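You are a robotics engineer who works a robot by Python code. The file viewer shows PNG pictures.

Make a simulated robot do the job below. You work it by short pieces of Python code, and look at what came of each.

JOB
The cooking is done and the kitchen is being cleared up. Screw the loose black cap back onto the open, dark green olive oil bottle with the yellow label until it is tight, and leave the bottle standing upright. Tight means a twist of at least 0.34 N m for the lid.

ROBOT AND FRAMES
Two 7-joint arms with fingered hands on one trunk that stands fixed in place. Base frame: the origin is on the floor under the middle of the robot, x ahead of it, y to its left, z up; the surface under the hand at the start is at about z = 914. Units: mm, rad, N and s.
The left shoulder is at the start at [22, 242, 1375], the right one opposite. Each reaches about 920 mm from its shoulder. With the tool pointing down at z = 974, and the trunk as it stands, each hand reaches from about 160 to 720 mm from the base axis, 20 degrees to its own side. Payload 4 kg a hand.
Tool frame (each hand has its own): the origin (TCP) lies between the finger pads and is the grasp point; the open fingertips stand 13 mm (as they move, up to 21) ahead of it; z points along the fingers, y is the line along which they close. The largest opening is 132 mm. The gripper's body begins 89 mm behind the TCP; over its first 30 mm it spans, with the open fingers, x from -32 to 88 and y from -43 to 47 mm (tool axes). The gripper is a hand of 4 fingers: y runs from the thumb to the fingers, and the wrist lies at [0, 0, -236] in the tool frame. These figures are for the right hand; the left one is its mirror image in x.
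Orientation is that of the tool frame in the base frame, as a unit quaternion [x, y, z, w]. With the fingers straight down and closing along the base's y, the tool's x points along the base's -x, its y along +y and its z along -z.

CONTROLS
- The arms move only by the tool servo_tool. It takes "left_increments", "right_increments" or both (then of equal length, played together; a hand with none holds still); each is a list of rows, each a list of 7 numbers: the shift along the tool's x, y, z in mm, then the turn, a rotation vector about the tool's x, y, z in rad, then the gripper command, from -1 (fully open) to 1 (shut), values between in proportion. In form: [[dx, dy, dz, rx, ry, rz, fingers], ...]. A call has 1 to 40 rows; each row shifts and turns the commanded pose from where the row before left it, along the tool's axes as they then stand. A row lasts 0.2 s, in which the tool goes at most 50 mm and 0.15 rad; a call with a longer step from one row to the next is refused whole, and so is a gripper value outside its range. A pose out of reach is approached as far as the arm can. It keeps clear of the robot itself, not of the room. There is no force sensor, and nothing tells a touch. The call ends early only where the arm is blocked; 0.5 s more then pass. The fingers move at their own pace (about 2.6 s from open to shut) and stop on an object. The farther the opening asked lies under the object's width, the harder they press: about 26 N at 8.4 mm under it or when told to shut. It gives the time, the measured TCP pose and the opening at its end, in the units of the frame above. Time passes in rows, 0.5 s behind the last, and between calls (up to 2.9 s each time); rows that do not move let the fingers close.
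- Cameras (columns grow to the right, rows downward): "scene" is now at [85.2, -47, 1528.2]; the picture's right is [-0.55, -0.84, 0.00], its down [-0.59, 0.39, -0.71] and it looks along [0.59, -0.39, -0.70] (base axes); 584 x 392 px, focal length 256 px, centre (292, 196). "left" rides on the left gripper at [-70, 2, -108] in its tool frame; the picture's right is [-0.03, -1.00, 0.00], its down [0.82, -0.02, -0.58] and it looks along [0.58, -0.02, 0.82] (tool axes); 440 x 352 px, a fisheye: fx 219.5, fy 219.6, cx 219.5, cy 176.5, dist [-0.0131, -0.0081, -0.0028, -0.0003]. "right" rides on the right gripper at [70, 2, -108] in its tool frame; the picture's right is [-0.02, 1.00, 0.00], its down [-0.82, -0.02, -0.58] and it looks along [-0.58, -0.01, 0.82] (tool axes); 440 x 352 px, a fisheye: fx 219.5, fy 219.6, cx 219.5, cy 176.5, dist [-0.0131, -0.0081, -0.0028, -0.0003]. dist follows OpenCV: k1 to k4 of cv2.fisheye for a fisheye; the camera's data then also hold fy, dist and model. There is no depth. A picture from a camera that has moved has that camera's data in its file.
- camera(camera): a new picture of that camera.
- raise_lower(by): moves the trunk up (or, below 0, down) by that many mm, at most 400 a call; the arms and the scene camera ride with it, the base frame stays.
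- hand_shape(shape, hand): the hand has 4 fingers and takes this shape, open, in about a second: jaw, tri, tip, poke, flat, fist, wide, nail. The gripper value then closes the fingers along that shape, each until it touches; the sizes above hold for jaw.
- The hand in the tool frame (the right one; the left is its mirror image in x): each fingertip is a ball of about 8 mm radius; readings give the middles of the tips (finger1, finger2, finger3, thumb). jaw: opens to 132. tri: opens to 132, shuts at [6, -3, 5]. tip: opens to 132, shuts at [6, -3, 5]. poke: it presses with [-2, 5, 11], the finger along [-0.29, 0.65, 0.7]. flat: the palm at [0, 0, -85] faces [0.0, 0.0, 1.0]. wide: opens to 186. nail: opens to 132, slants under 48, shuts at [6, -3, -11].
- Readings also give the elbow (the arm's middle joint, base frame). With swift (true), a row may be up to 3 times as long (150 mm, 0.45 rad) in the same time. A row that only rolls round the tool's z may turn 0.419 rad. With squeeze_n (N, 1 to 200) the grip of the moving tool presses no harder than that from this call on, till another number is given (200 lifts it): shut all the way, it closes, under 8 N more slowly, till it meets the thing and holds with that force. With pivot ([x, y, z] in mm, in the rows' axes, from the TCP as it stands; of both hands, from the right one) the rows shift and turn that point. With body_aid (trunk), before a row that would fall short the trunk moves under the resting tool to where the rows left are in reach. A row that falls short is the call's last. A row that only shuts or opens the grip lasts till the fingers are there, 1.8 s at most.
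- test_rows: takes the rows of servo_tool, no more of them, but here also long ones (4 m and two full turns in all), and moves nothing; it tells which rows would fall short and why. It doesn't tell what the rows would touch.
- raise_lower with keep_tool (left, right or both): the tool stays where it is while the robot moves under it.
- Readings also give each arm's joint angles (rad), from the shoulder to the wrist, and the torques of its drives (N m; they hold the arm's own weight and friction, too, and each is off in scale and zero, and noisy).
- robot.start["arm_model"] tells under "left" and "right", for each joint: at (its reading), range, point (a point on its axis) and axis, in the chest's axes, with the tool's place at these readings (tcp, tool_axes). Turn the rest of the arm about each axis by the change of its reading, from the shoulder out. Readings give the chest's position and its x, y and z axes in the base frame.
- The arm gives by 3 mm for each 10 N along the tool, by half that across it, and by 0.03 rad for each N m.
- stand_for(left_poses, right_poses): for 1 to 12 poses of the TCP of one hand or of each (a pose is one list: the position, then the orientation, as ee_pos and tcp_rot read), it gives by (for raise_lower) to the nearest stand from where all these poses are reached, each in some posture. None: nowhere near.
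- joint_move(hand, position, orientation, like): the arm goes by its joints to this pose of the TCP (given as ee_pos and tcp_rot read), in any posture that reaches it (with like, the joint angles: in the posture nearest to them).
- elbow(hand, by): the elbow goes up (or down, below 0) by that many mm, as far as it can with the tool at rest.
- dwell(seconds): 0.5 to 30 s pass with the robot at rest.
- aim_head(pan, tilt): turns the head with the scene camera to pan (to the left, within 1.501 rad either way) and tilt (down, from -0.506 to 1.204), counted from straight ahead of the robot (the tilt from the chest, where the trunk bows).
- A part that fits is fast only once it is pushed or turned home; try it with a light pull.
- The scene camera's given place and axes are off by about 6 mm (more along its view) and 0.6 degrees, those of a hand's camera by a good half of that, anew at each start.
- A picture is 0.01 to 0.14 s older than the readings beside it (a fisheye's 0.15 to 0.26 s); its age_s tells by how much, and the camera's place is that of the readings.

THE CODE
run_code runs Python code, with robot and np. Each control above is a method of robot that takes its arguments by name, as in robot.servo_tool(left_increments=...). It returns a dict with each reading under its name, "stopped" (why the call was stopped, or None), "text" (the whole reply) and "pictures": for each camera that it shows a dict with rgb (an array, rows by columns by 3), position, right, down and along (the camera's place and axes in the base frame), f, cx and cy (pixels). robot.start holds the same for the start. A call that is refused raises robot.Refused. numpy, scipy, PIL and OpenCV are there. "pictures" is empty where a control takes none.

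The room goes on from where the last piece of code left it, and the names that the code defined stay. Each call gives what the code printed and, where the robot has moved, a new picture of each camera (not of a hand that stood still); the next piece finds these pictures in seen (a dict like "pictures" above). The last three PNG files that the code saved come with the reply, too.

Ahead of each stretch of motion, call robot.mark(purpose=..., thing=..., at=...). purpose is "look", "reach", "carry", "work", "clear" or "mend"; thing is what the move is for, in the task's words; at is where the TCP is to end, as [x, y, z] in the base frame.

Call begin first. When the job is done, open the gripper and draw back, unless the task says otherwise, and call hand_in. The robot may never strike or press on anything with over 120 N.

Request:
begin()

```text
The code runs in /workdir/runs/start0.
time: 0.0
left_ee_pos: [470.8, -20.5, 1353.2]
left_tcp_rot: [0.0, 1.0, 0.0, -0.001]
left_opening: 132.0
left_shape: jaw
left_fingertips: [[-18.5, 74.4, 5.7], [17.9, 73.9, 5.3], [18.0, -73.5, 5.2], [-19.0, -74.1, 5.6]]
left_joint angles: [1.813, 0.143, -1.258, 1.388, -1.391, 1.948, -0.257]
left_joint torques: [24.3, -1.3, 5.37, -0.33, -0.28, -0.12, -0.13]
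left_elbow: [363.6, 263.6, 1467.5]
right_ee_pos: [440.5, -481.4, 1391.1]
right_tcp_rot: [0.001, 1.0, 0.0, 0.0]
right_opening: 131.6
right_shape: jaw
right_fingertips: [[18.3, 74.0, 4.9], [-17.8, 74.4, 5.3], [-18.1, -74.1, 4.5], [17.2, -74.2, 4.1]]
right_joint angles: [-0.229, 2.375, 0.192, 1.48, -0.785, 1.532, 1.646]
right_joint torques: [12.22, 12.44, 4.95, -4.98, 0.13, 0.21, 0.06]
right_elbow: [111.6, -480.9, 1618.7]
trunk travel left (down, up): [-600.0, 155.0]
chest position: [2.5, -0.2, 1374.4]
chest axes: [[1.0, 0.0, -0.0075], [0.0, 1.0, 0.0001], [0.0075, -0.0001, 1.0]]
head pan, tilt: [-0.581, 0.782]
at 0 s; pictures: scene, right, left
```

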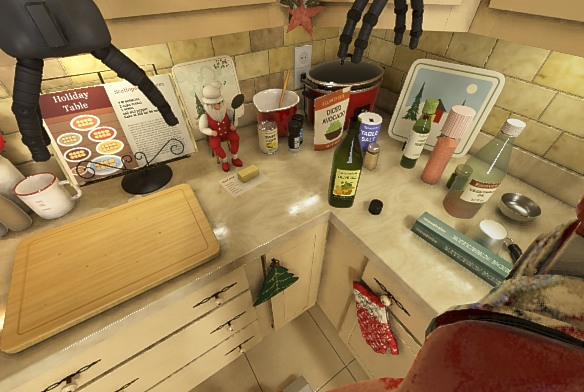

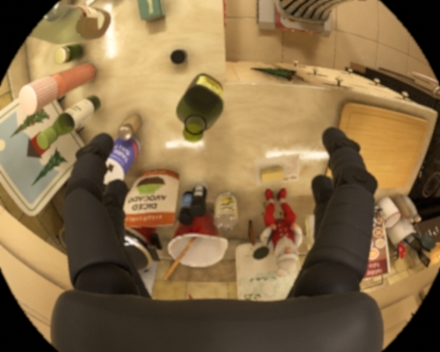

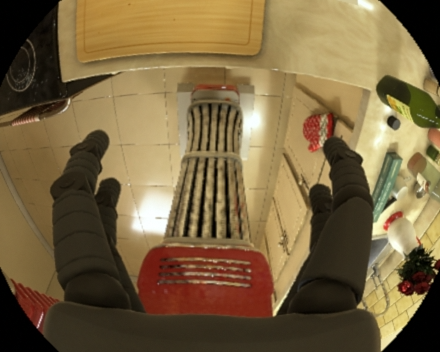

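```python
from PIL import Image
import cv2, json
print(robot.start.keys())
for k,v in robot.start['pictures'].items():
    print(k,{a:b for a,b in v.items() if a!='rgb'})
print(robot.start['arm_model'])
def up(p,name,box=None,s=3):
    im=Image.fromarray(p['rgb'])
    if box: im=im.crop(box)
    im=im.resize((im.width*s,im.height*s),Image.BICUBIC); im.save(name)
P=robot.start['pictures']
up(P['scene'],'a.png',s=3)
up(P['scene'],'b.png',(300,90,420,230),8)
up(P['right'],'c.png',(140,30,260,160),8)
```

```text
dict_keys(['stopped', 'text', 'time', 'left_ee_pos', 'left_tcp_rot', 'left_opening', 'left_shape', 'left_fingertips', 'left_joint angles', 'left_joint torques', 'left_elbow', 'right_ee_pos', 'right_tcp_rot', 'right_opening', 'right_shape', 'right_fingertips', 'right_joint angles', 'right_joint torques', 'right_elbow', 'trunk travel left (down, up)', 'chest position', 'chest axes', 'head pan, tilt', 'pictures', 'arm_model'])
scene {'position': array([  85.2,  -47. , 1528.2]), 'right': array([-5.486e-01, -8.361e-01,  4.000e-04]), 'down': array([-0.5896,  0.3865, -0.7092]), 'along': array([ 0.5928, -0.3893, -0.705 ]), 'f': 255.6, 'cx': 292.0, 'cy': 196.0, 'age_s': 0.028}
right {'position': array([ 370.6, -478.4, 1498.4]), 'right': array([ 0.027 ,  0.9996, -0.0018]), 'down': array([ 0.8164, -0.021 ,  0.5772]), 'along': array([ 0.5768, -0.0171, -0.8167]), 'f': 219.5, 'cx': 219.5, 'cy': 176.5, 'fy': 219.6, 'dist': array([-0.0131, -0.0081, -0.0028, -0.0003]), 'model': 'fisheye', 'age_s': 0.23}
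left {'position': array([ 542.1,  -18.3, 1460.8]), 'right': array([ 2.530e-02, -9.997e-01,  7.000e-04]), 'down': array([-0.8155, -0.0202,  0.5784]), 'along': array([-0.5782, -0.0152, -0.8158]), 'f': 219.5, 'cx': 219.5, 'cy': 176.5, 'fy': 219.6, 'dist': array([-0.0131, -0.0081, -0.0028, -0.0003]), 'model': 'fisheye', 'age_s': 0.184}
{'left': {'at': [1.8127, 0.14399, -1.25751, 1.38719, -1.3919, 1.94709, -0.25604], 'range': [[-1.15192, 2.96706], [-0.40143, 2.56563], [-2.56563, 2.56563], [0.03491, 2.51327], [-2.86234, 2.86234], [-2.00713, 2.00713], [-3.00197, 3.00197]], 'point': [[18.9, 170.5, 1.5], [18.9, 242.5, 1.5], [120.8, 257.7, 26.7], [360.4, 264.1, 95.8], [413.5, 179.9, 139.8], [465.2, -19.8, 221.9], [465.7, -19.8, 166.9]], 'axis': [[0.0, -1.0, 0.0001], [-0.2404, 0.0001, 0.9707], [-0.9606, -0.1434, -0.2379], [0.2716, -0.305, -0.9128], [-0.2328, 0.8994, -0.3699], [0.9673, 0.2537, 0.008], [-0.0084, 0.0005, 1.0]], 'slides': [False, False, False, False, False, False, False], 'tcp': [467.2, -19.9, -14.4], 'tool_axes': [[-1.0, -0.0004, -0.0084], [-0.0004, 1.0, -0.0005], [0.0084, -0.0005, -1.0]]}, 'right': {'at': [-0.22916, 2.37469, 0.19164, 1.47986, -0.7861, 1.53292, 1.64567], 'range': [[-1.15192, 2.96706], [-0.40143, 2.56563], [-2.56563, 2.56563], [0.03491, 2.51327], [-2.86234, 2.86234], [-2.00713, 2.00713], [-3.00197, 3.00197]], 'point': [[18.9, -170.3, 1.5], [18.9, -242.3, 1.5], [36.2, -315.9, 75.9], [107.0, -483.4, 246.7], [213.3, -497.5, 265.4], [434.6, -481.1, 258.8], [435.1, -481.2, 203.8]], 'axis': [[0.0, -1.0, 0.0001], [-0.974, 0.0, 0.2264], [0.163, -0.6939, 0.7014], [-0.0312, 0.7069, 0.7066], [0.9969, 0.0735, -0.0295], [-0.0736, 0.9973, -0.0011], [0.0085, -0.0004, -1.0]], 'slides': [False, False, False, False, False, False, False], 'tcp': [436.6, -481.2, 22.5], 'tool_axes':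 [[-1.0, 0.0013, -0.0085], [0.0013, 1.0, -0.0004], [0.0085, -0.0004, -1.0]]}}
at 0 s; pictures: a.png, b.png, c.png
```

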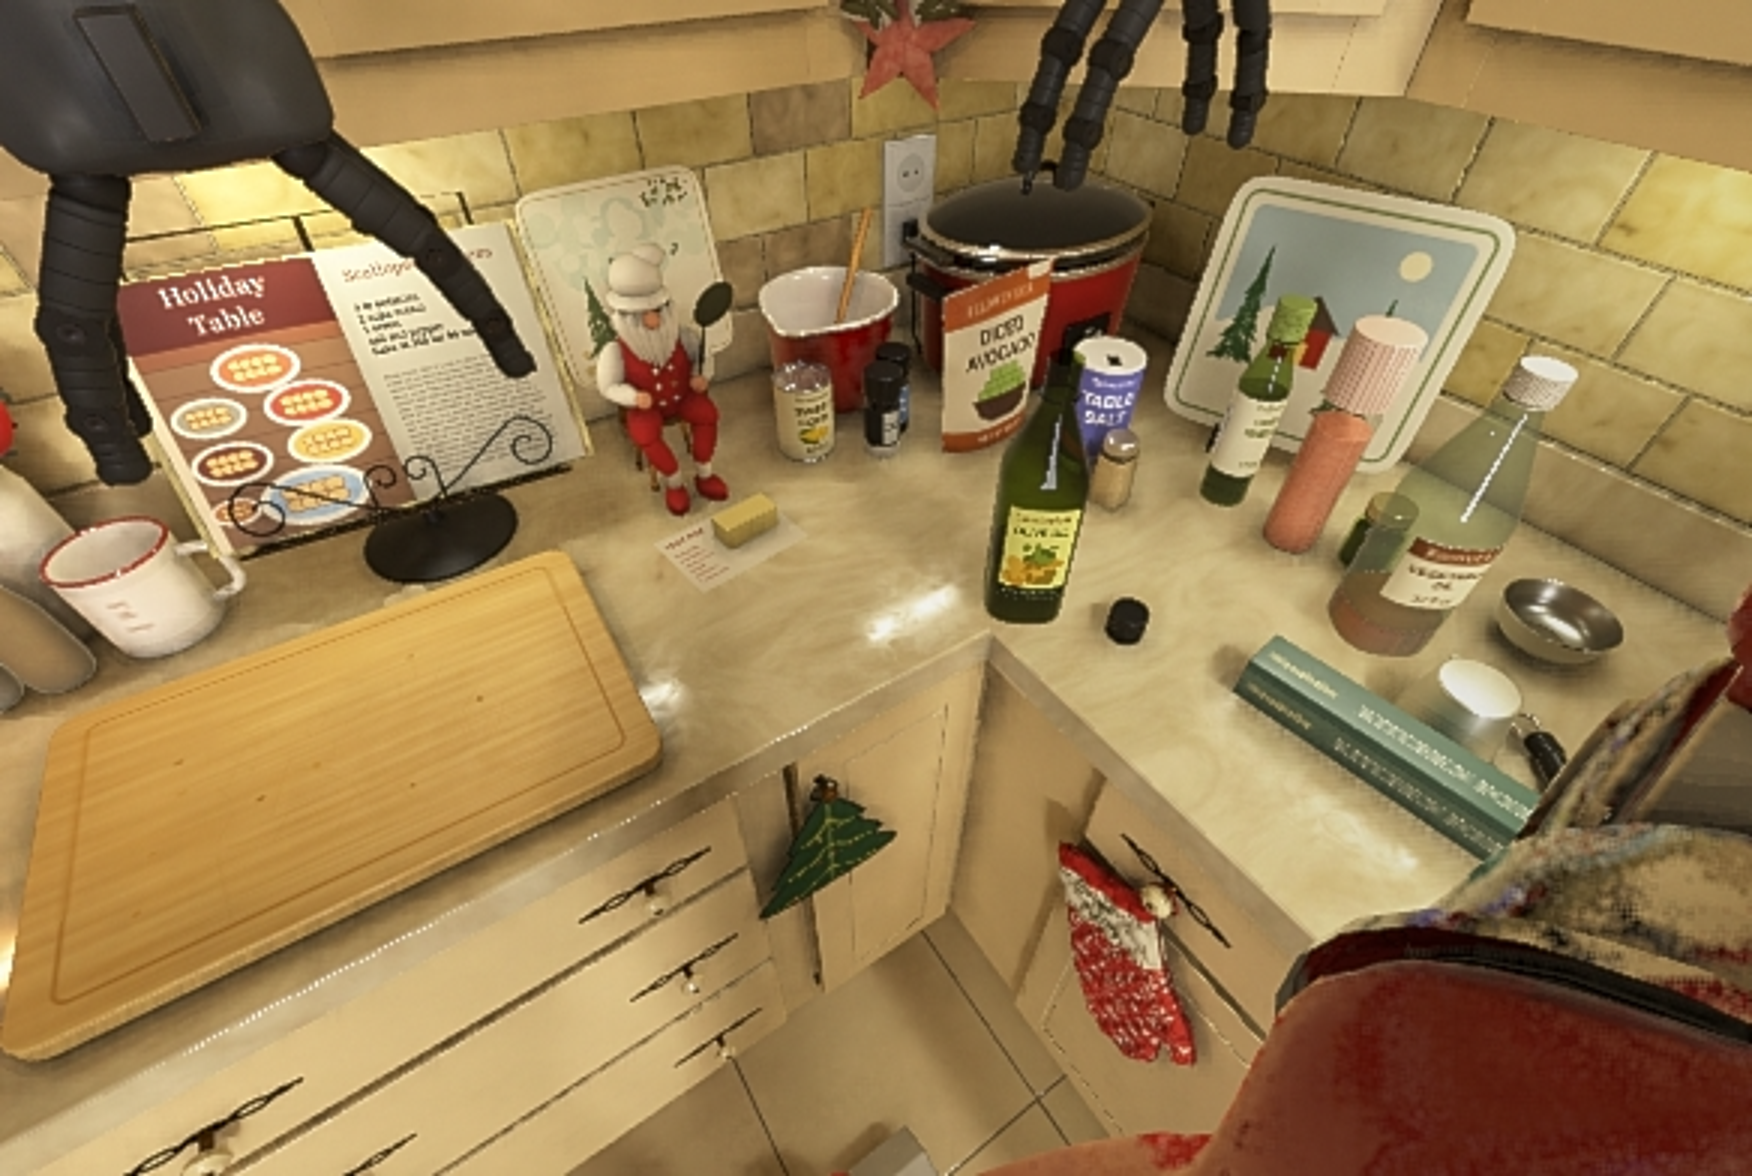

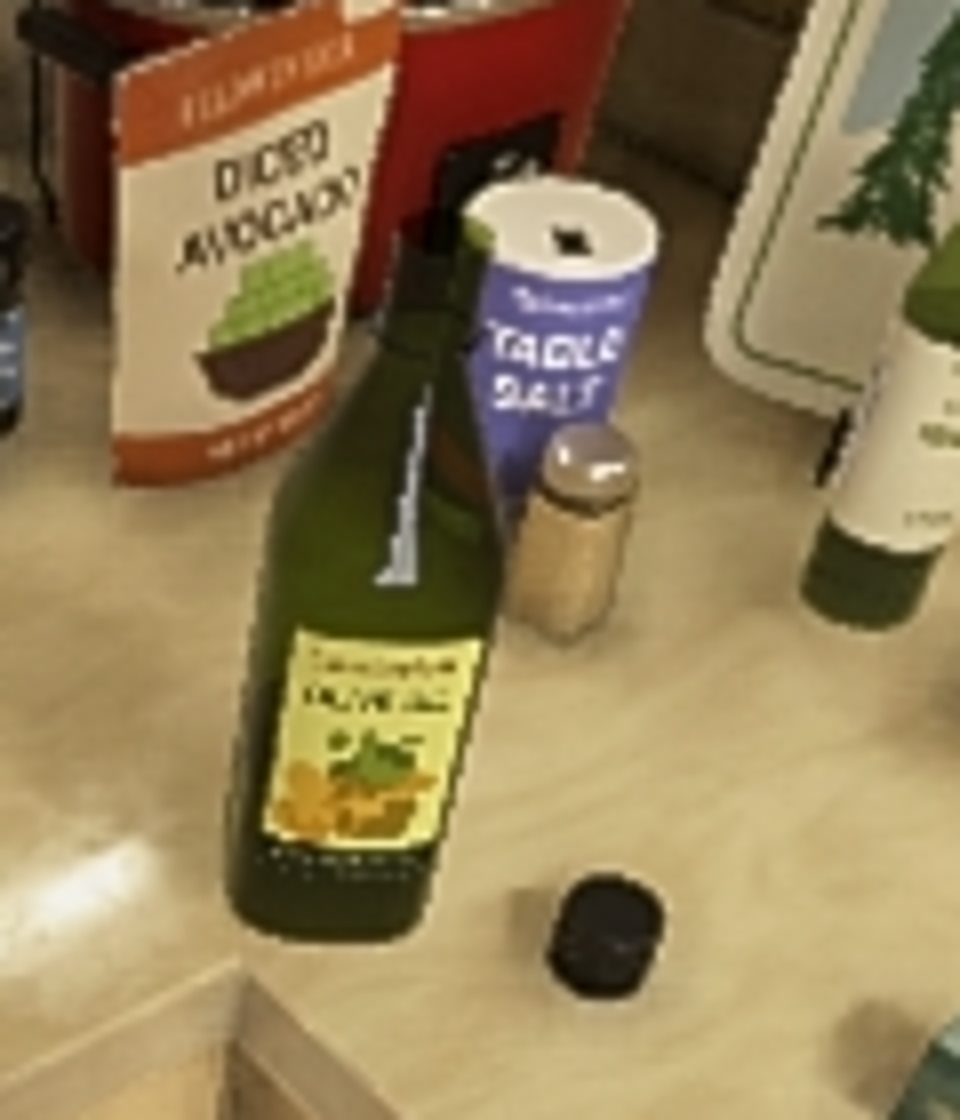

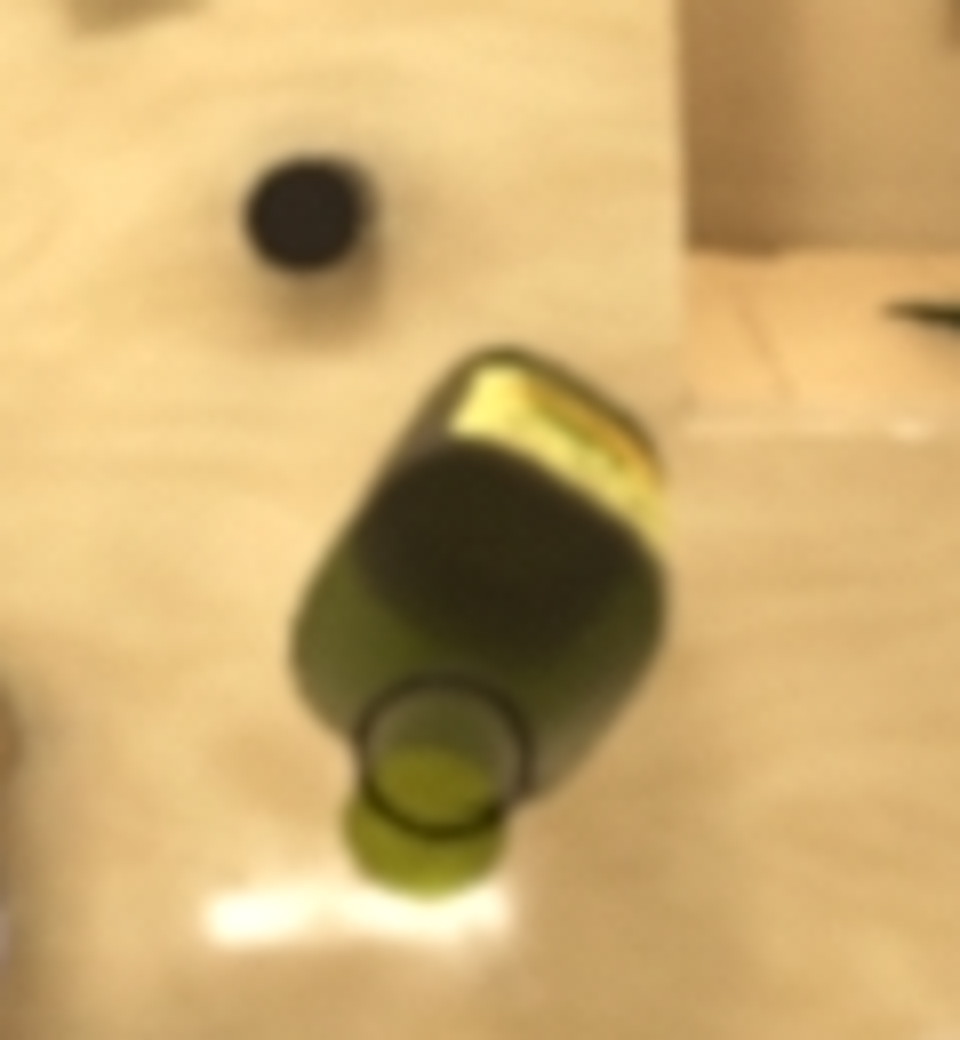

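```python
from scipy.spatial.transform import Rotation as Rot
from scipy.optimize import least_squares
def ray(p,u,v):
    if p.get('model')=='fisheye':
        x=(u-p['cx'])/p['f']; y=(v-p['cy'])/p['fy']
        td=np.hypot(x,y); th=td; k=p['dist']
        for i in range(20):
            th=td/(1+k[0]*th**2+k[1]*th**4+k[2]*th**6+k[3]*th**8)
        d=np.array([np.sin(th)*x/td,np.sin(th)*y/td,np.cos(th)])
    else:
        d=np.array([(u-p['cx'])/p['f'],(v-p['cy'])/p['f'],1.])
    d=d[0]*np.array(p['right'])+d[1]*np.array(p['down'])+d[2]*np.array(p['along'])
    return np.array(p['position'],float),d/np.linalg.norm(d)
def proj(p,X):
    X=np.atleast_2d(X)-p['position']
    x=X@p['right'];y=X@p['down'];z=X@p['along']
    if p.get('model')=='fisheye':
        r=np.hypot(x,y);th=np.arctan2(r,z);k=p['dist']
        td=th*(1+k[0]*th**2+k[1]*th**4+k[2]*th**6+k[3]*th**8)
        return np.stack([p['cx']+p['f']*td*x/r,p['cy']+p['fy']*td*y/r],1)
    return np.stack([p['cx']+p['f']*x/z,p['cy']+p['f']*y/z],1)
def onz(p,u,v,z):
    o,d=ray(p,u,v); return o+d*(z-o[2])/d[2]
def tri(*rs):
    A=np.zeros((3,3));b=np.zeros(3)
    for o,d in rs:
        M=np.eye(3)-np.outer(d,d);A+=M;b+=M@o
    X=np.linalg.solve(A,b)
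    return X,[np.linalg.norm(np.cross(X-o,d)) for o,d in rs]
np.set_printoptions(precision=3,suppress=True,linewidth=160)
up(P['left'],'a.png',(360,60,440,160),10)
S,R,L=P['scene'],P['right'],P['left']
print('cap',tri(ray(S,300+606/8-.5,90+935/8-.5),ray(R,140+308/8-.5,30+213/8-.5)))
print('cap',tri(ray(S,300+606/8-.5,90+935/8-.5),ray(R,140+308/8-.5,30+213/8-.5),ray(L,393,122.5)))
print('mouth',tri(ray(S,300+446/8-.5,90+232/8-.5),ray(R,140+425/8-.5,30+825/8-.5)))
print('corner',tri(ray(S,300+240/8-.5,90+960/8-.5),ray(R,140+686/8-.5,30+432/8-.5)))
print(onz(S,300+240/8-.5,90+960/8-.5,914),onz(R,140+686/8-.5,30+432/8-.5,914))
im=Image.fromarray(np.clip((S['rgb']/255.)**0.5*255,0,255).astype(np.uint8)).crop((320,100,400,220)).resize((880,1320),Image.BICUBIC);im.save('b.png')
```

```text
cap (array([ 404.357, -583.321,  921.964]), [np.float64(4.138583835281346), np.float64(4.138583835281393)])
cap (array([ 399.588, -578.751,  932.854]), [np.float64(6.926220684194343), np.float64(4.913298695558058), np.float64(4.773215305228643)])
mouth (array([ 502.334, -520.088, 1203.665]), [np.float64(3.538102980280025), np.float64(3.5381029802798696)])
corner (array([ 489.532, -465.081,  899.155]), [np.float64(3.62954883601956), np.float64(3.62954883601952)])
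[ 483.282 -453.671  914.   ] [ 483.569 -467.36   914.   ]
at 0 s; pictures: a.png, b.png
```

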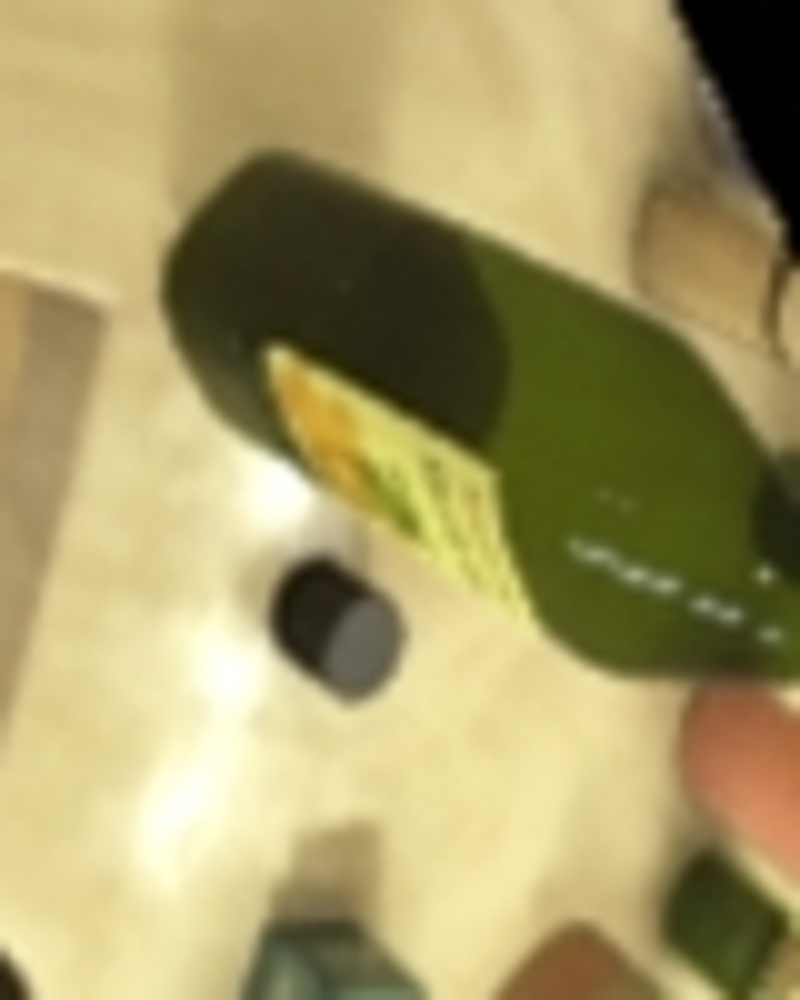

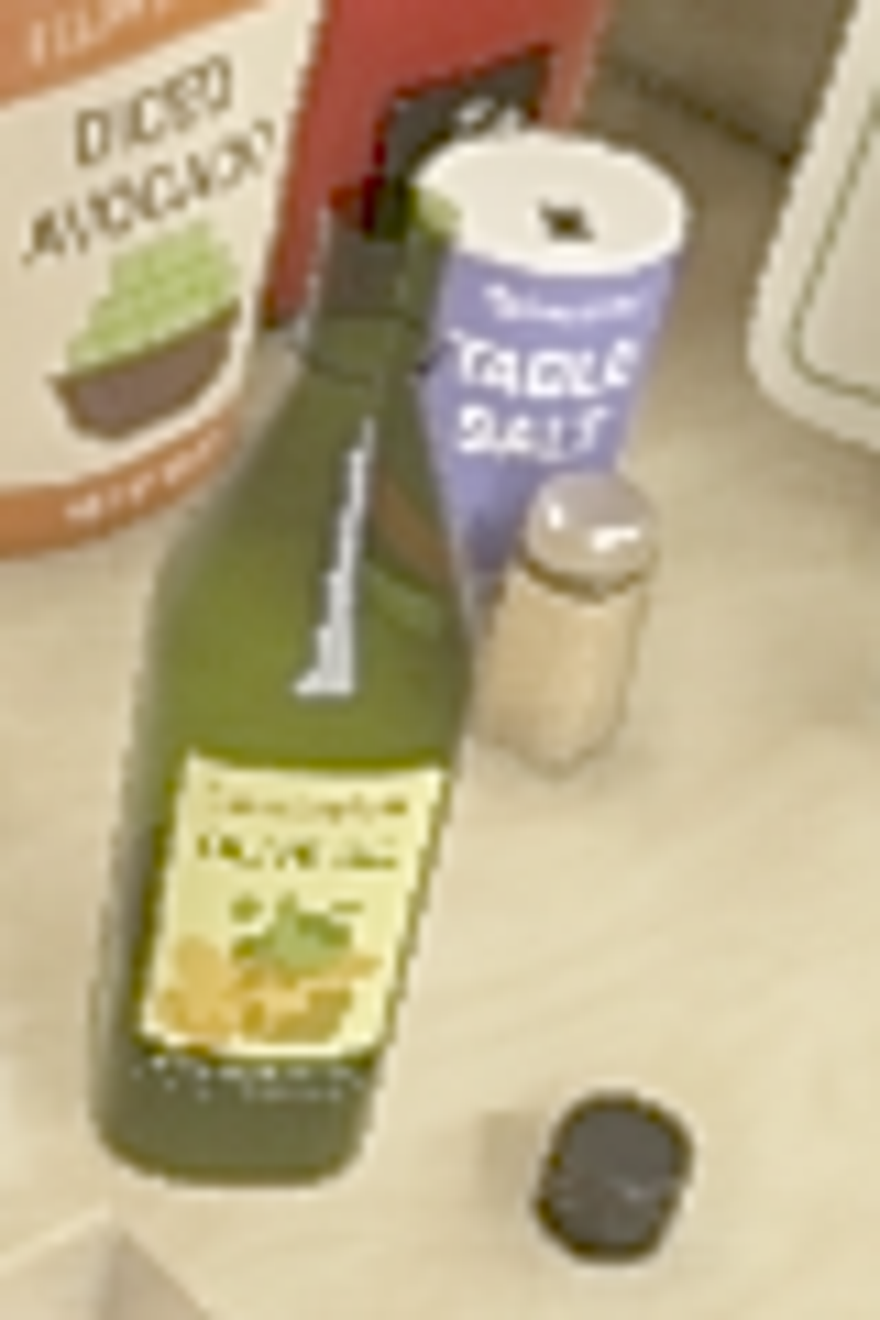

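```python
from PIL import ImageDraw
def tips(r,h):
    Rm=Rot.from_quat(r[h+'_tcp_rot']).as_matrix()
    return np.array(r[h+'_ee_pos'])+np.array(r[h+'_fingertips'])@Rm.T
def circ(c,r,n=48,R=np.eye(3)):
    t=np.linspace(0,2*np.pi,n); return np.array(c)+np.stack([r*np.cos(t),r*np.sin(t),0*t],1)@R.T
def ball(p,c,r=8):
    z=np.array(c)-p['position'];z/=np.linalg.norm(z);x=np.cross(z,[0.3,0.2,1]);x/=np.linalg.norm(x);y=np.cross(z,x)
    return circ(c,r,R=np.stack([x,y,z],1))
def over(p,curves,box,s,name=None,gam=0.6):
    im=Image.fromarray(np.clip((p['rgb']/255.)**gam*255,0,255).astype(np.uint8))
    if box is None: box=(0,0,im.width,im.height)
    im=im.crop(box); im=im.resize((im.width*s,im.height*s),Image.BICUBIC)
    d=ImageDraw.Draw(im)
    for c in curves:
        col='red'
        if isinstance(c,tuple): c,col=c
        uv=(proj(p,c)+.5-np.array(box[:2]))*s
        d.line([tuple(x) for x in uv],fill=col,width=1)
    if name: im.save(name)
    return im
def hcat(ims,name):
    W=sum(i.width for i in ims);H=max(i.height for i in ims);o=Image.new('RGB',(W,H));x=0
    for i in ims:o.paste(i,(x,0));x+=i.width
    o.save(name)
st=robot.start
T=np.vstack([tips(st,'left'),tips(st,'right')])
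hcat([over(S,[ball(S,t) for t in T],(15,95,195,175),5),over(S,[ball(S,t) for t in T],(325,10,435,80),7)],'a.png')
hcat([over(R,[ball(R,t) for t in T[4:]],(60,110,380,220),5)],'b.png')
def quat_from(z,y):
    z=np.array(z,float);z/=np.linalg.norm(z);y=np.array(y,float);y-=z*(y@z);y/=np.linalg.norm(y)
    return Rot.from_matrix(np.stack([np.cross(y,z),y,z],1)).as_quat()
for hd in (-30,-40,-55):
  for pit in (0,15,30):
    for sg in (1,-1):
        h=np.radians(hd);p_=np.radians(pit)
        z=[np.cos(h)*np.cos(p_),np.sin(h)*np.cos(p_),-np.sin(p_)];y=sg*np.array([-np.sin(h),np.cos(h),0])
        q=quat_from(z,y)
        r=robot.stand_for(left_poses=[[502,-518,1040]+list(q)])
        print(hd,pit,sg,r['text'][:200].replace('\n',' | '))
```

```text
-30 0 1 by: None
-30 0 -1 by: None
-30 15 1 by: None
-30 15 -1 by: None
-30 30 1 by: None
-30 30 -1 by: None
-40 0 1 by: None
-40 0 -1 by: None
-40 15 1 by: None
-40 15 -1 by: None
-40 30 1 by: None
-40 30 -1 by: None
-55 0 1 by: None
-55 0 -1 by: None
-55 15 1 by: None
-55 15 -1 by: None
-55 30 1 by: None
-55 30 -1 by: None
at 0 s; pictures: scene, a.png, b.png
```

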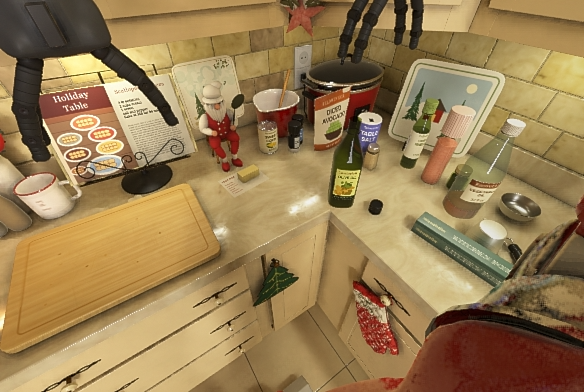

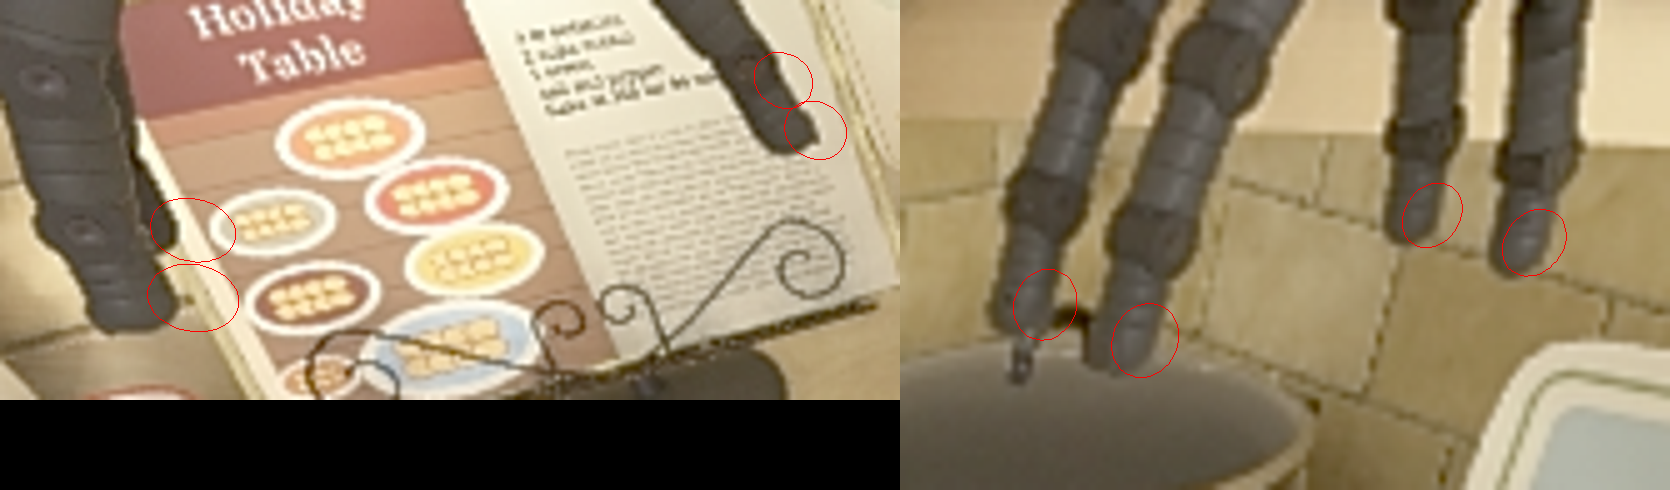

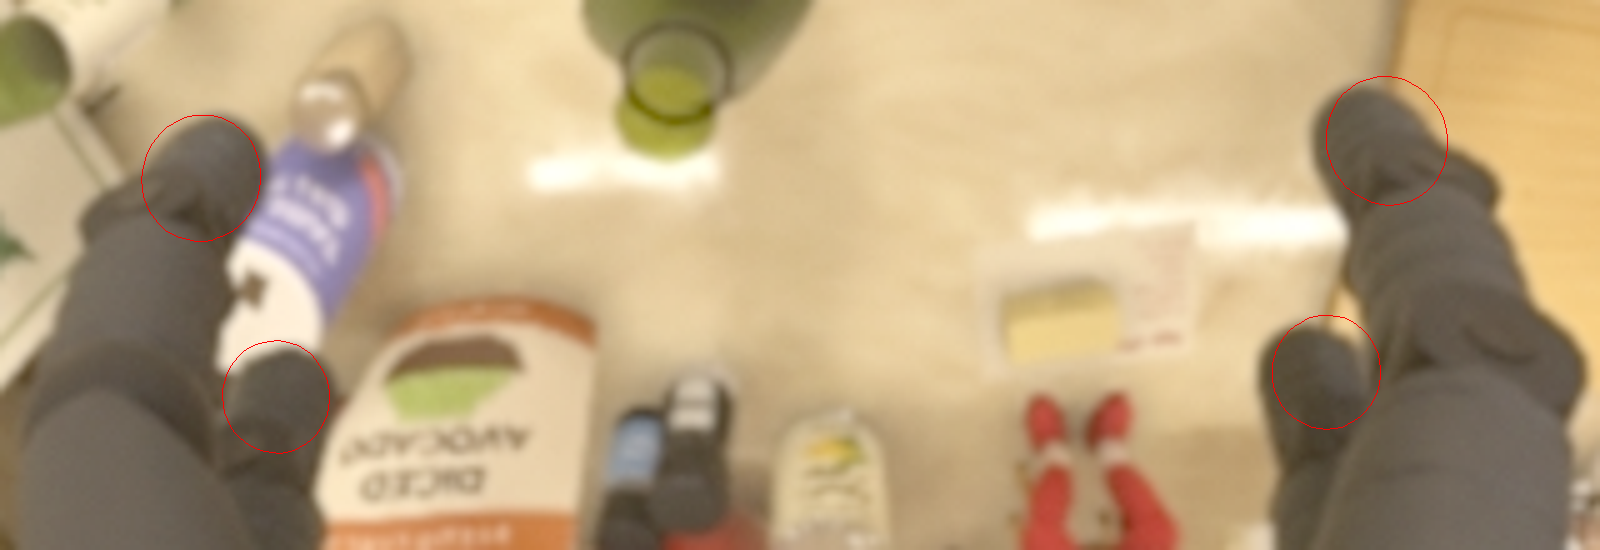

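```python
# joint camera adjustment from common points + fingertips
def adj(p,e):
    q=dict(p); Rm=Rot.from_rotvec(e[3:6]).as_matrix()
    q['position']=np.array(p['position'])+e[:3]
    for k in('right','down','along'): q[k]=Rm@np.array(p[k])
    return q
def z_(box,s,u,v): return np.array([box[0]+u/s-.5,box[1]+v/s-.5])
obs={ 'cap':{'S':z_((300,90),8,606,935),'R':z_((140,30),8,310,213),'L':z_((360,60),10,337,628)},
 'corner':{'S':z_((300,90),8,240,960),'R':z_((140,30),8,686,432),'L':z_((360,60),10,110,312)},
 'mouth':{'S':z_((320,100),11,393,207),'R':z_((140,30),8,425,822)},
 'bead':{'S':z_((320,100),11,372,340),'R':z_((140,30),8,443,757)},
 'butter':{'S':z_((0,0),3,745,520),'R':z_((60,110),5,1062,320)},
 'pepper':{'S':z_((320,100),11,590,520),'R':z_((60,110),5,325,115)},
 'salt':{'S':z_((320,100),11,565,218),'R':z_((60,110),5,250,290)},
}
tipobs=[(T[0],None)]
ft=[(4+i,None) for i in range(4)]
pr=proj(S,T); print(pr)
tipS={ }
meas=[z_((15,95),5,133,298),z_((15,95),5,788,125),z_((325,10),7,1022-900,303),z_((325,10),7,1122-900,343),z_((325,10),7,1413-900,215),z_((325,10),7,1517-900,247)]
idx=[int(np.argmin(np.linalg.norm(pr-m-[4,0],axis=1))) for m in meas];print(idx)
names=list(obs)
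cams={'S':S,'R':R,'L':L}
X0=np.array([tri(*[ray(cams[c],*uv) for c,uv in obs[n].items()])[0] for n in names])
def res(x):
    C={c:adj(cams[c],x[6*i:6*i+6]) for i,c in enumerate('SRL')}
    X=x[18:].reshape(-1,3);r=[]
    for n,Xi in zip(names,X):
        for c,uv in obs[n].items(): r+=list((proj(C[c],Xi)[0]-uv)/0.6)
    for i,m in zip(idx,meas): r+=list((proj(C['S'],T[i])[0]-m)/1.5)
    r+=list(x[:3]/5)+list(x[3:6]/0.008)
    for o in(6,12): r+=list(x[o:o+3]/2)+list(x[o+3:o+6]/0.006)
    r+=[(X[1,2]-914)/2,(X[2,0]-X[3,0])/.5,(X[2,1]-X[3,1])/.5]
    return np.array(r)
sol=least_squares(res,np.r_[np.zeros(18),X0.ravel()])
print(sol.cost,sol.x[:18].reshape(3,6))
for n,Xi in zip(names,sol.x[18:].reshape(-1,3)):print(n,Xi)
eS=sol.x[:6]
S2,R2,L2=[adj(cams[c],sol.x[6*i:6*i+6]) for i,c in enumerate('SRL')]
for n,(u,v,z) in dict(b1=(555,550,930),b2=(660,755,930),b3=(10,1045,930),card1=(705,592,914),card2=(808,535,914),card3=(655,545,914),e1=(400,965,914),e2=(660,812,914),e3=(1300,955,914),box1=(1232,690,960),box2=(1278,637,960),box3=(1490,858,960),bag=(943,450,914),veg=(1385,620,914),pink=(1290,535,914)).items():
    print(n,onz(S2,u/3,v/3,z))
```

```text
[[ 53.221 140.561]
 [ 53.305 154.112]
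 [177.693 120.616]
 [171.243 110.627]
 [359.51   58.199]
 [345.246  53.077]
 [400.513  40.298]
 [415.087  44.202]]
[1, 2, 5, 4, 6, 7]
6.712804651414652 [[ 2.832 -5.294 -2.165 -0.007  0.006 -0.005]
 [-0.792  0.512  1.125  0.003  0.002  0.002]
 [ 0.976 -0.087  0.039 -0.001 -0.005  0.002]]
cap [ 399.191 -581.385  932.522]
corner [ 480.046 -464.202  913.948]
mouth [ 495.513 -519.264 1209.268]
bead [ 495.522 -519.3   1175.735]
butter [ 763.564 -318.178  932.534]
pepper [ 571.838 -729.204 1004.642]
salt [ 634.404 -761.064 1074.305]
b1 [ 836.396 -111.644  930.   ]
b2 [ 511.687 -106.533  930.   ]
b3 [537.027 352.485 930.   ]
card1 [ 695.762 -232.157  914.   ]
card2 [ 717.465 -377.651  914.   ]
card3 [ 800.81  -215.504  914.   ]
e1 [456.704 126.325 914.   ]
e2 [468.619 -85.679 914.   ]
e3 [  86.635 -448.976  914.   ]
box1 [ 266.761 -573.573  960.   ]
box2 [ 284.518 -666.254  960.   ]
box3 [  49.562 -607.15   960.   ]
bag [ 771.292 -623.443  914.   ]
veg [ 251.738 -836.422  914.   ]
pink [ 397.071 -872.52   914.   ]
at 0 s; pictures: none, as the robot has not moved
```

```python
def sq(c,a,b,psi,n=4,N=80):
    t=np.linspace(0,2*np.pi,N)
    x=a*np.sign(np.cos(t))*abs(np.cos(t))**(2/n);y=b*np.sign(np.sin(t))*abs(np.sin(t))**(2/n)
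    return np.array(c)+np.stack([x,y,0*x],1)@Rot.from_euler('z',psi).as_matrix().T
def bottle(x,y,psi,z0=914,a=38,h1=185,hb=262,ht=295,rn=14.5,rb=17.5):
    return [sq([x,y,z0+2],a,a,psi),sq([x,y,z0+h1],a,a,psi),(sq([x,y,z0+110],a,a,psi),'orange'),(circ([x,y,z0+hb],rb),'cyan'),(circ([x,y,z0+ht],rn),'blue')]
def capm(x,y,z0=914,r=16.5,h=30): return [circ([x,y,z0],r),(circ([x,y,z0+h],r),'cyan')]
M=bottle(496,-519.3,np.radians(-30))+capm(399.2,-581.4)
hcat([over(S2,M,(320,100,395,222),8),over(R2,M,(165,40,235,150),9)],'a.png')
over(L2,M,(365,65,440,140),10,'b.png')
```

```text
at 0 s; pictures: a.png, b.png
```

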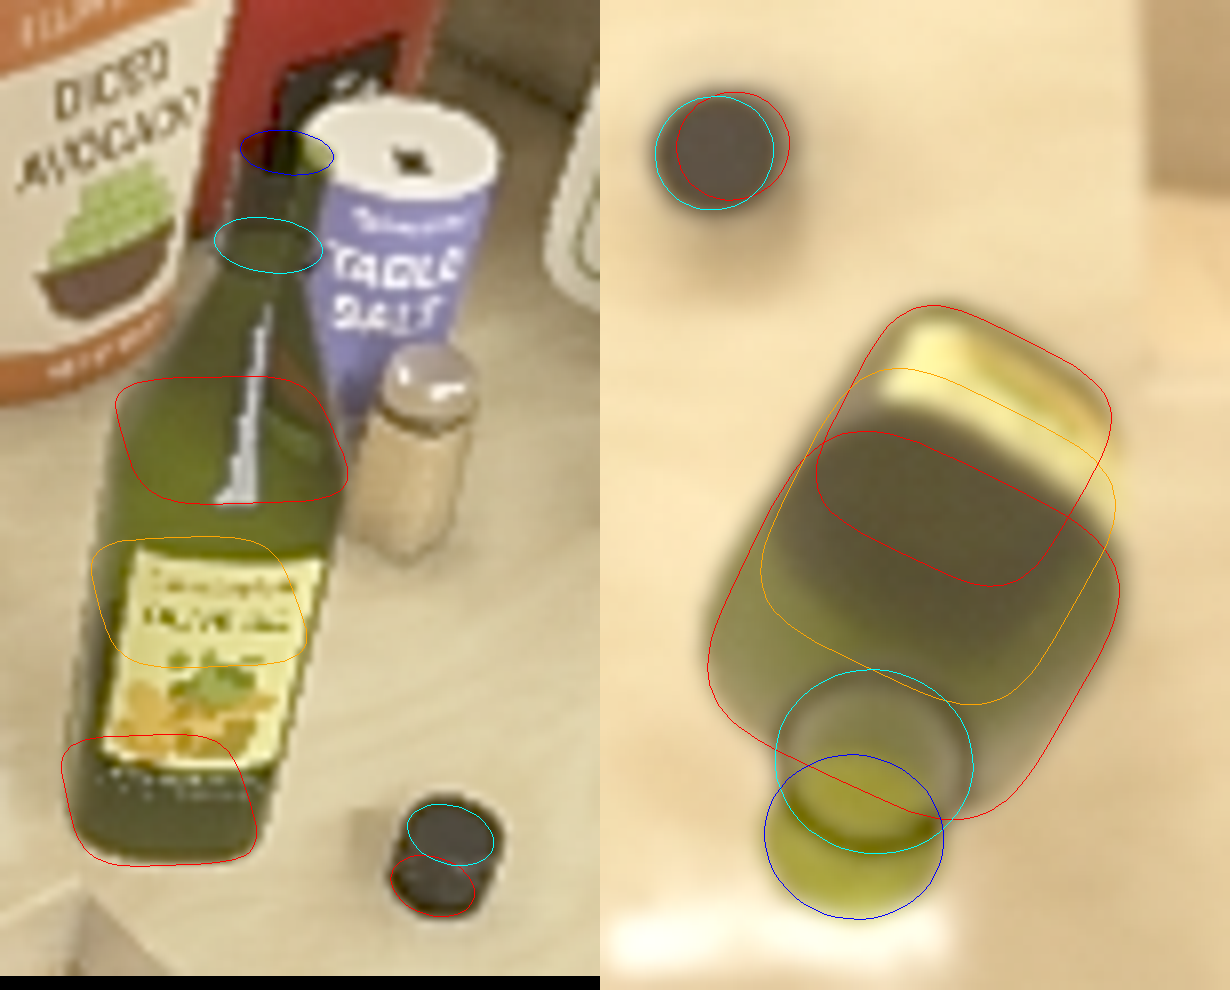

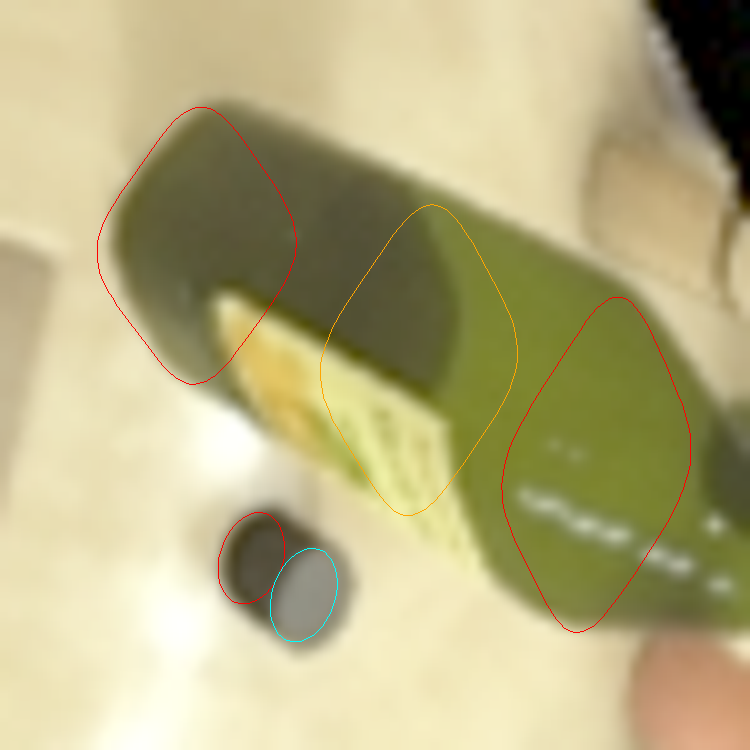

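```python
from scipy.interpolate import PchipInterpolator
R0=np.diag([-1.,1.,-1.])
def RM(yaw,pitch=0.): return Rot.from_euler('z',yaw).as_matrix()@Rot.from_euler('y',-pitch).as_matrix()@R0
def gv(op): return float(np.clip(1-2*op/132.,-1,1))
# state: x,y,z,yaw,pitch,opening
cmd={'left':np.array([470.8,-20.5,1353.2,0,0,132.]),'right':np.array([440.5,-481.4,1391.1,0,0,132.])}
def samples(start,wps,n=None,vmax=40.,wmax=0.135,ramp=2.):
    W=np.array([start]+[np.array(w,float) for w in wps])
    d=np.diff(W,axis=0)
    seg=np.maximum(np.linalg.norm(d[:,:3],axis=1)/vmax,np.hypot(d[:,3],d[:,4])/wmax)+1e-6
    s=np.r_[0,np.cumsum(seg)]
    f=PchipInterpolator(s,W,axis=0)
    u=np.linspace(0,s[-1],800);F=f(u);dF=np.diff(F,axis=0)
    c=np.r_[0,np.cumsum(np.maximum(np.linalg.norm(dF[:,:3],axis=1)/vmax,np.hypot(dF[:,3],dF[:,4])/wmax)+1e-9)]
    if n is None: n=int(np.ceil(c[-1]+ramp))
    k=np.arange(n)+.5; w=np.minimum(1,np.minimum(k,n-k)/max(ramp,1e-6)); t=np.cumsum(w)/w.sum()*c[-1]
    return f(np.interp(t,c,u))
def torows(start,Sm):
    rows=[];p=np.array(start,float)
    for q in Sm:
        Ra=RM(p[3],p[4]);Rb=RM(q[3],q[4])
        rows.append([float(v) for v in np.r_[Ra.T@(q[:3]-p[:3]),Rot.from_matrix(Ra.T@Rb).as_rotvec(),gv(q[5])]]);p=q
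    return rows
def show(r):
    print('t',r['time'],'stopped',r['stopped'])
    for h in('left','right'):
        if h+'_ee_pos' not in r: continue
        Rm=Rot.from_quat(r[h+'_tcp_rot']).as_matrix();c=cmd[h]
        print(h,'pos',r[h+'_ee_pos'],'err',np.array(r[h+'_ee_pos'])-c[:3],'roterr',Rot.from_matrix(Rm@RM(c[3],c[4]).T).as_rotvec(),'open',r[h+'_opening'])
        print('   q',r[h+'_joint angles'],'tau',r[h+'_joint torques'],'elbow',r[h+'_elbow'])
        print('   tips',r[h+'_fingertips'])
    print('chest',r.get('chest position'))
log=[]
def play(left=None,right=None,test=False,**kw):
    a={}
    n=max(len(x) for x in(left,right) if x is not None)
    for h,Sm in(('left',left),('right',right)):
        if Sm is None: continue
        Sm=list(Sm)+[Sm[-1]]*(n-len(Sm)); a[h+'_increments']=torows(cmd[h],Sm)
    if test:
        r=robot.test_rows(**a);print(n,'rows:',r['text']);return r
    r=robot.servo_tool(**a,**kw)
    for h,Sm in(('left',left),('right',right)):
        if Sm is not None: cmd[h]=np.array(Sm[-1],float)
    log.append(r);show(r);return r
B0=np.array([496.,-519.3]);Wp=np.array([550.,-325.]);CAP=np.array([399.,-581.5])
hd=np.radians(-30);pit=np.radians(72)
zl=RM(hd,pit)[:,2]
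LG=np.r_[Wp,1045];LP=LG-125*zl
print(LP)
sl=samples(cmd['left'],[np.r_[LP,hd,pit,132]])
sl2=samples(sl[-1],[np.r_[LG,hd,pit,132]])
play(left=np.vstack([sl,sl2]),test=True)
wp=[[*B0,1265,0,0,70],[*B0,1195,0,0,70],[*Wp,1215,0,0,70],[*Wp,1290,0.3,0,70],[*CAP,1050,2.4,0,70],[*CAP,940,2.6,0,70],[*CAP,1100,3.0,0,70],[*Wp,1260,4.4,0,70],[*Wp,1230,4.4,0,70],[*Wp,1225,2.4,0,70],[*Wp,1225,0.4,0,70],[*Wp,1225,-0.9,0,70]]
play(right=np.array(wp,float),test=True)
```

```text
[ 447.045 -265.559 1083.627]
19 rows: left hand would fall short: row 12, 13, 14, 15, 16, 17, 18, 19 (row 12: the arm would meet the robot's body; short by 10.0 mm and 0.035 rad; the last pose is in reach with the trunk moved by -150.0 mm; with body_aid the robot looks for a place from which the rows are in reach)
left fingertips at the last pose, as now bent (base frame): [[595.0, -266.0, 1062.0], [586.0, -260.0, 1028.0], [512.0, -389.0, 1028.0], [521.0, -394.0, 1062.0]]
12 rows: every row is in reach
right fingertips at the last pose, as now bent (base frame): [[596.0, -265.0, 1221.0], [619.0, -293.0, 1221.0], [503.0, -385.0, 1221.0], [480.0, -357.0, 1221.0]]
at 0 s; pictures: scene
```

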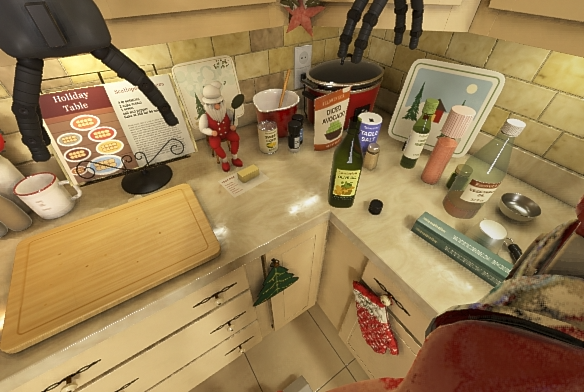

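```python
import io,contextlib
def quiet(f,*a,**k):
    with contextlib.redirect_stdout(io.StringIO()): return f(*a,**k)
for W_ in([560,-300],[570,-260],[570,-220]):
  for h_ in(-30,-45,-60):
    for p_ in(72,60):
        hd=np.radians(h_);pit=np.radians(p_)
        LG=np.r_[W_,1055];LP=LG-110*RM(hd,pit)[:,2]
        sl=samples(cmd['left'],[np.r_[LP,hd,pit,132]]);sl2=samples(sl[-1],[np.r_[LG,hd,pit,132]])
        r=quiet(play,left=np.vstack([sl,sl2]),test=True)
        print(W_,h_,p_,len(sl),r['text'].split('\n')[0][:190])
```

```text
[560, -300] -30 72 13 left hand would fall short: row 12, 13, 14, 15, 16, 17, 18 (row 12: the arm would meet the robot's body; short by 4.0 mm and 0.017 rad; the last pose is in reach with the trunk moved by -100
[560, -300] -30 60 11 every row is in reach
[560, -300] -45 72 13 left hand would fall short: row 11, 12, 13 (row 11: joint 5 at its end (1 is at the shoulder); short by 19.0 mm and 0.087 rad; another posture of the arm reaches the last pose; with body_aid
[560, -300] -45 60 12 every row is in reach
[560, -300] -60 72 15 every row is in reach
[560, -300] -60 60 13 every row is in reach
[570, -260] -30 72 13 left hand would fall short: row 12, 13, 15, 16, 17, 18 (row 12: the arm would meet the robot's body; short by 7.0 mm and 0.035 rad; another posture of the arm reaches the last pose; with bod
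[570, -260] -30 60 11 every row is in reach
[570, -260] -45 72 13 left hand would fall short: row 11, 12, 13 (row 11: joint 5 at its end (1 is at the shoulder); short by 24.0 mm and 0.105 rad; another posture of the arm reaches the last pose; with body_aid
[570, -260] -45 60 12 every row is in reach
[570, -260] -60 72 15 every row is in reach
[570, -260] -60 60 13 every row is in reach
[570, -220] -30 72 13 left hand would fall short: row 12, 13, 15, 16, 17, 18 (row 12: the arm would meet the robot's body; short by 12.0 mm and 0.052 rad; another posture of the arm reaches the last pose; with bo
[570, -220] -30 60 11 every row is in reach
[570, -220] -45 72 13 left hand would fall short: row 11, 12, 13, 15 (row 11: joint 5 at its end (1 is at the shoulder); short by 25.0 mm and 0.122 rad; another posture of the arm reaches the last pose; with body
[570, -220] -45 60 12 every row is in reach
[570, -220] -60 72 15 every row is in reach
[570, -220] -60 60 13 every row is in reach
at 0 s; pictures: scene
```

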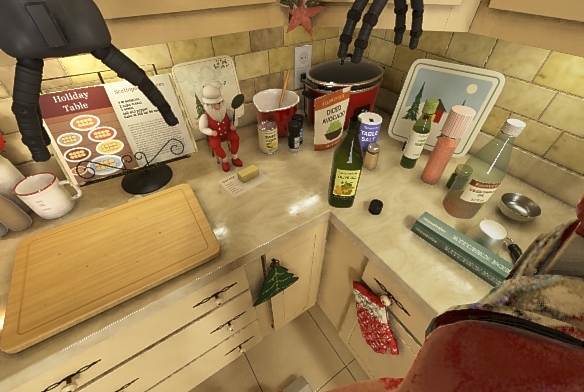

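```python
for W_ in([555,-320],[555,-300]):
  for h_ in(-55,-60):
    for p_ in(78,72):
        hd=np.radians(h_);pit=np.radians(p_)
        LG=np.r_[W_,1045];LP=LG-110*RM(hd,pit)[:,2]
        sl=samples(cmd['left'],[np.r_[LP,hd,pit,132]]);sl2=samples(sl[-1],[np.r_[LG+8*RM(hd,pit)[:,2],hd,pit,132]])
        r=quiet(play,left=np.vstack([sl,sl2]),test=True)
        print(W_,h_,p_,len(sl),r['text'].split('\n')[0][:190])
Wp=np.array([555.,-305.])
for y0 in(4.4,4.7,5.0):
  wp=[[*B0,1265,0.52,0,70],[*B0,1195,0.52,0,70],[*Wp,1215,0,0,70],[*Wp,1290,0.3,0,70],[*CAP,1050,2.4,0,70],[*CAP,940,2.6,0,70],[*CAP,1100,3.0,0,70],[*Wp,1260,y0,0,70],[*Wp,1230,y0,0,70],[*Wp,1225,2.4,0,70],[*Wp,1225,0.4,0,70],[*Wp,1225,-0.6,0,70],[*Wp,1225,-0.9,0,70],[*Wp,1225,-1.2,0,70]]
  play(right=np.array(wp,float),test=True)
```

```text
[555, -320] -55 78 15 left hand would fall short: row 12, 13, 14, 15 (row 12: joint 5 at its end (1 is at the shoulder); short by 27.0 mm and 0.122 rad; another posture of the arm reaches the last pose; with body
[555, -320] -55 72 14 left hand would fall short: row 12, 13, 15 (row 12: joint 5 at its end (1 is at the shoulder); short by 27.0 mm and 0.122 rad; another posture of the arm reaches the last pose; with body_aid
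[555, -320] -60 78 15 left hand would fall short: row 12, 13 (row 12: joint 5 at its end (1 is at the shoulder); short by 22.0 mm and 0.105 rad; another posture of the arm reaches the last pose; with body_aid the
[555, -320] -60 72 15 every row is in reach
[555, -300] -55 78 15 left hand would fall short: row 12, 13, 14, 15, 18 (row 12: joint 5 at its end (1 is at the shoulder); short by 27.0 mm and 0.122 rad; another posture of the arm reaches the last pose; with 
[555, -300] -55 72 14 left hand would fall short: row 12, 13, 14 (row 12: joint 5 at its end (1 is at the shoulder); short by 26.0 mm and 0.122 rad; another posture of the arm reaches the last pose; with body_aid
[555, -300] -60 78 15 left hand would fall short: row 12, 13 (row 12: joint 5 at its end (1 is at the shoulder); short by 17.0 mm and 0.087 rad; another posture of the arm reaches the last pose; with body_aid the
[555, -300] -60 72 15 every row is in reach
14 rows: right hand would fall short: row 14 (row 14: joint 2, 7 at its end (1 is at the shoulder); short by 2.0 mm and 0.209 rad; another posture of the arm reaches the last pose; with body_aid the robot looks for a place from which the rows are in reach)
right fingertips at the last pose, as now bent (base frame): [[617.0, -262.0, 1221.0], [630.0, -295.0, 1221.0], [492.0, -349.0, 1221.0], [479.0, -315.0, 1221.0]]
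14 rows: right hand would fall short: row 14 (row 14: joint 2, 7 at its end (1 is at the shoulder); short by 2.0 mm and 0.209 rad; another posture of the arm reaches the last pose; with body_aid the robot looks for a place from which the rows are in reach)
right fingertips at the last pose, as now bent (base frame): [[617.0, -262.0, 1221.0], [630.0, -295.0, 1221.0], [492.0, -349.0, 1221.0], [479.0, -315.0, 1221.0]]
14 rows: right hand would fall short: row 14 (row 14: joint 2, 7 at its end (1 is at the shoulder); short by 2.0 mm and 0.209 rad; another posture of the arm reaches the last pose; with body_aid the robot looks for a place from which the rows are in reach)
right fingertips at the last pose, as now bent (base frame): [[617.0, -262.0, 1221.0], [630.0, -295.0, 1221.0], [492.0, -349.0, 1221.0], [479.0, -315.0, 1221.0]]
at 0 s; pictures: scene
```

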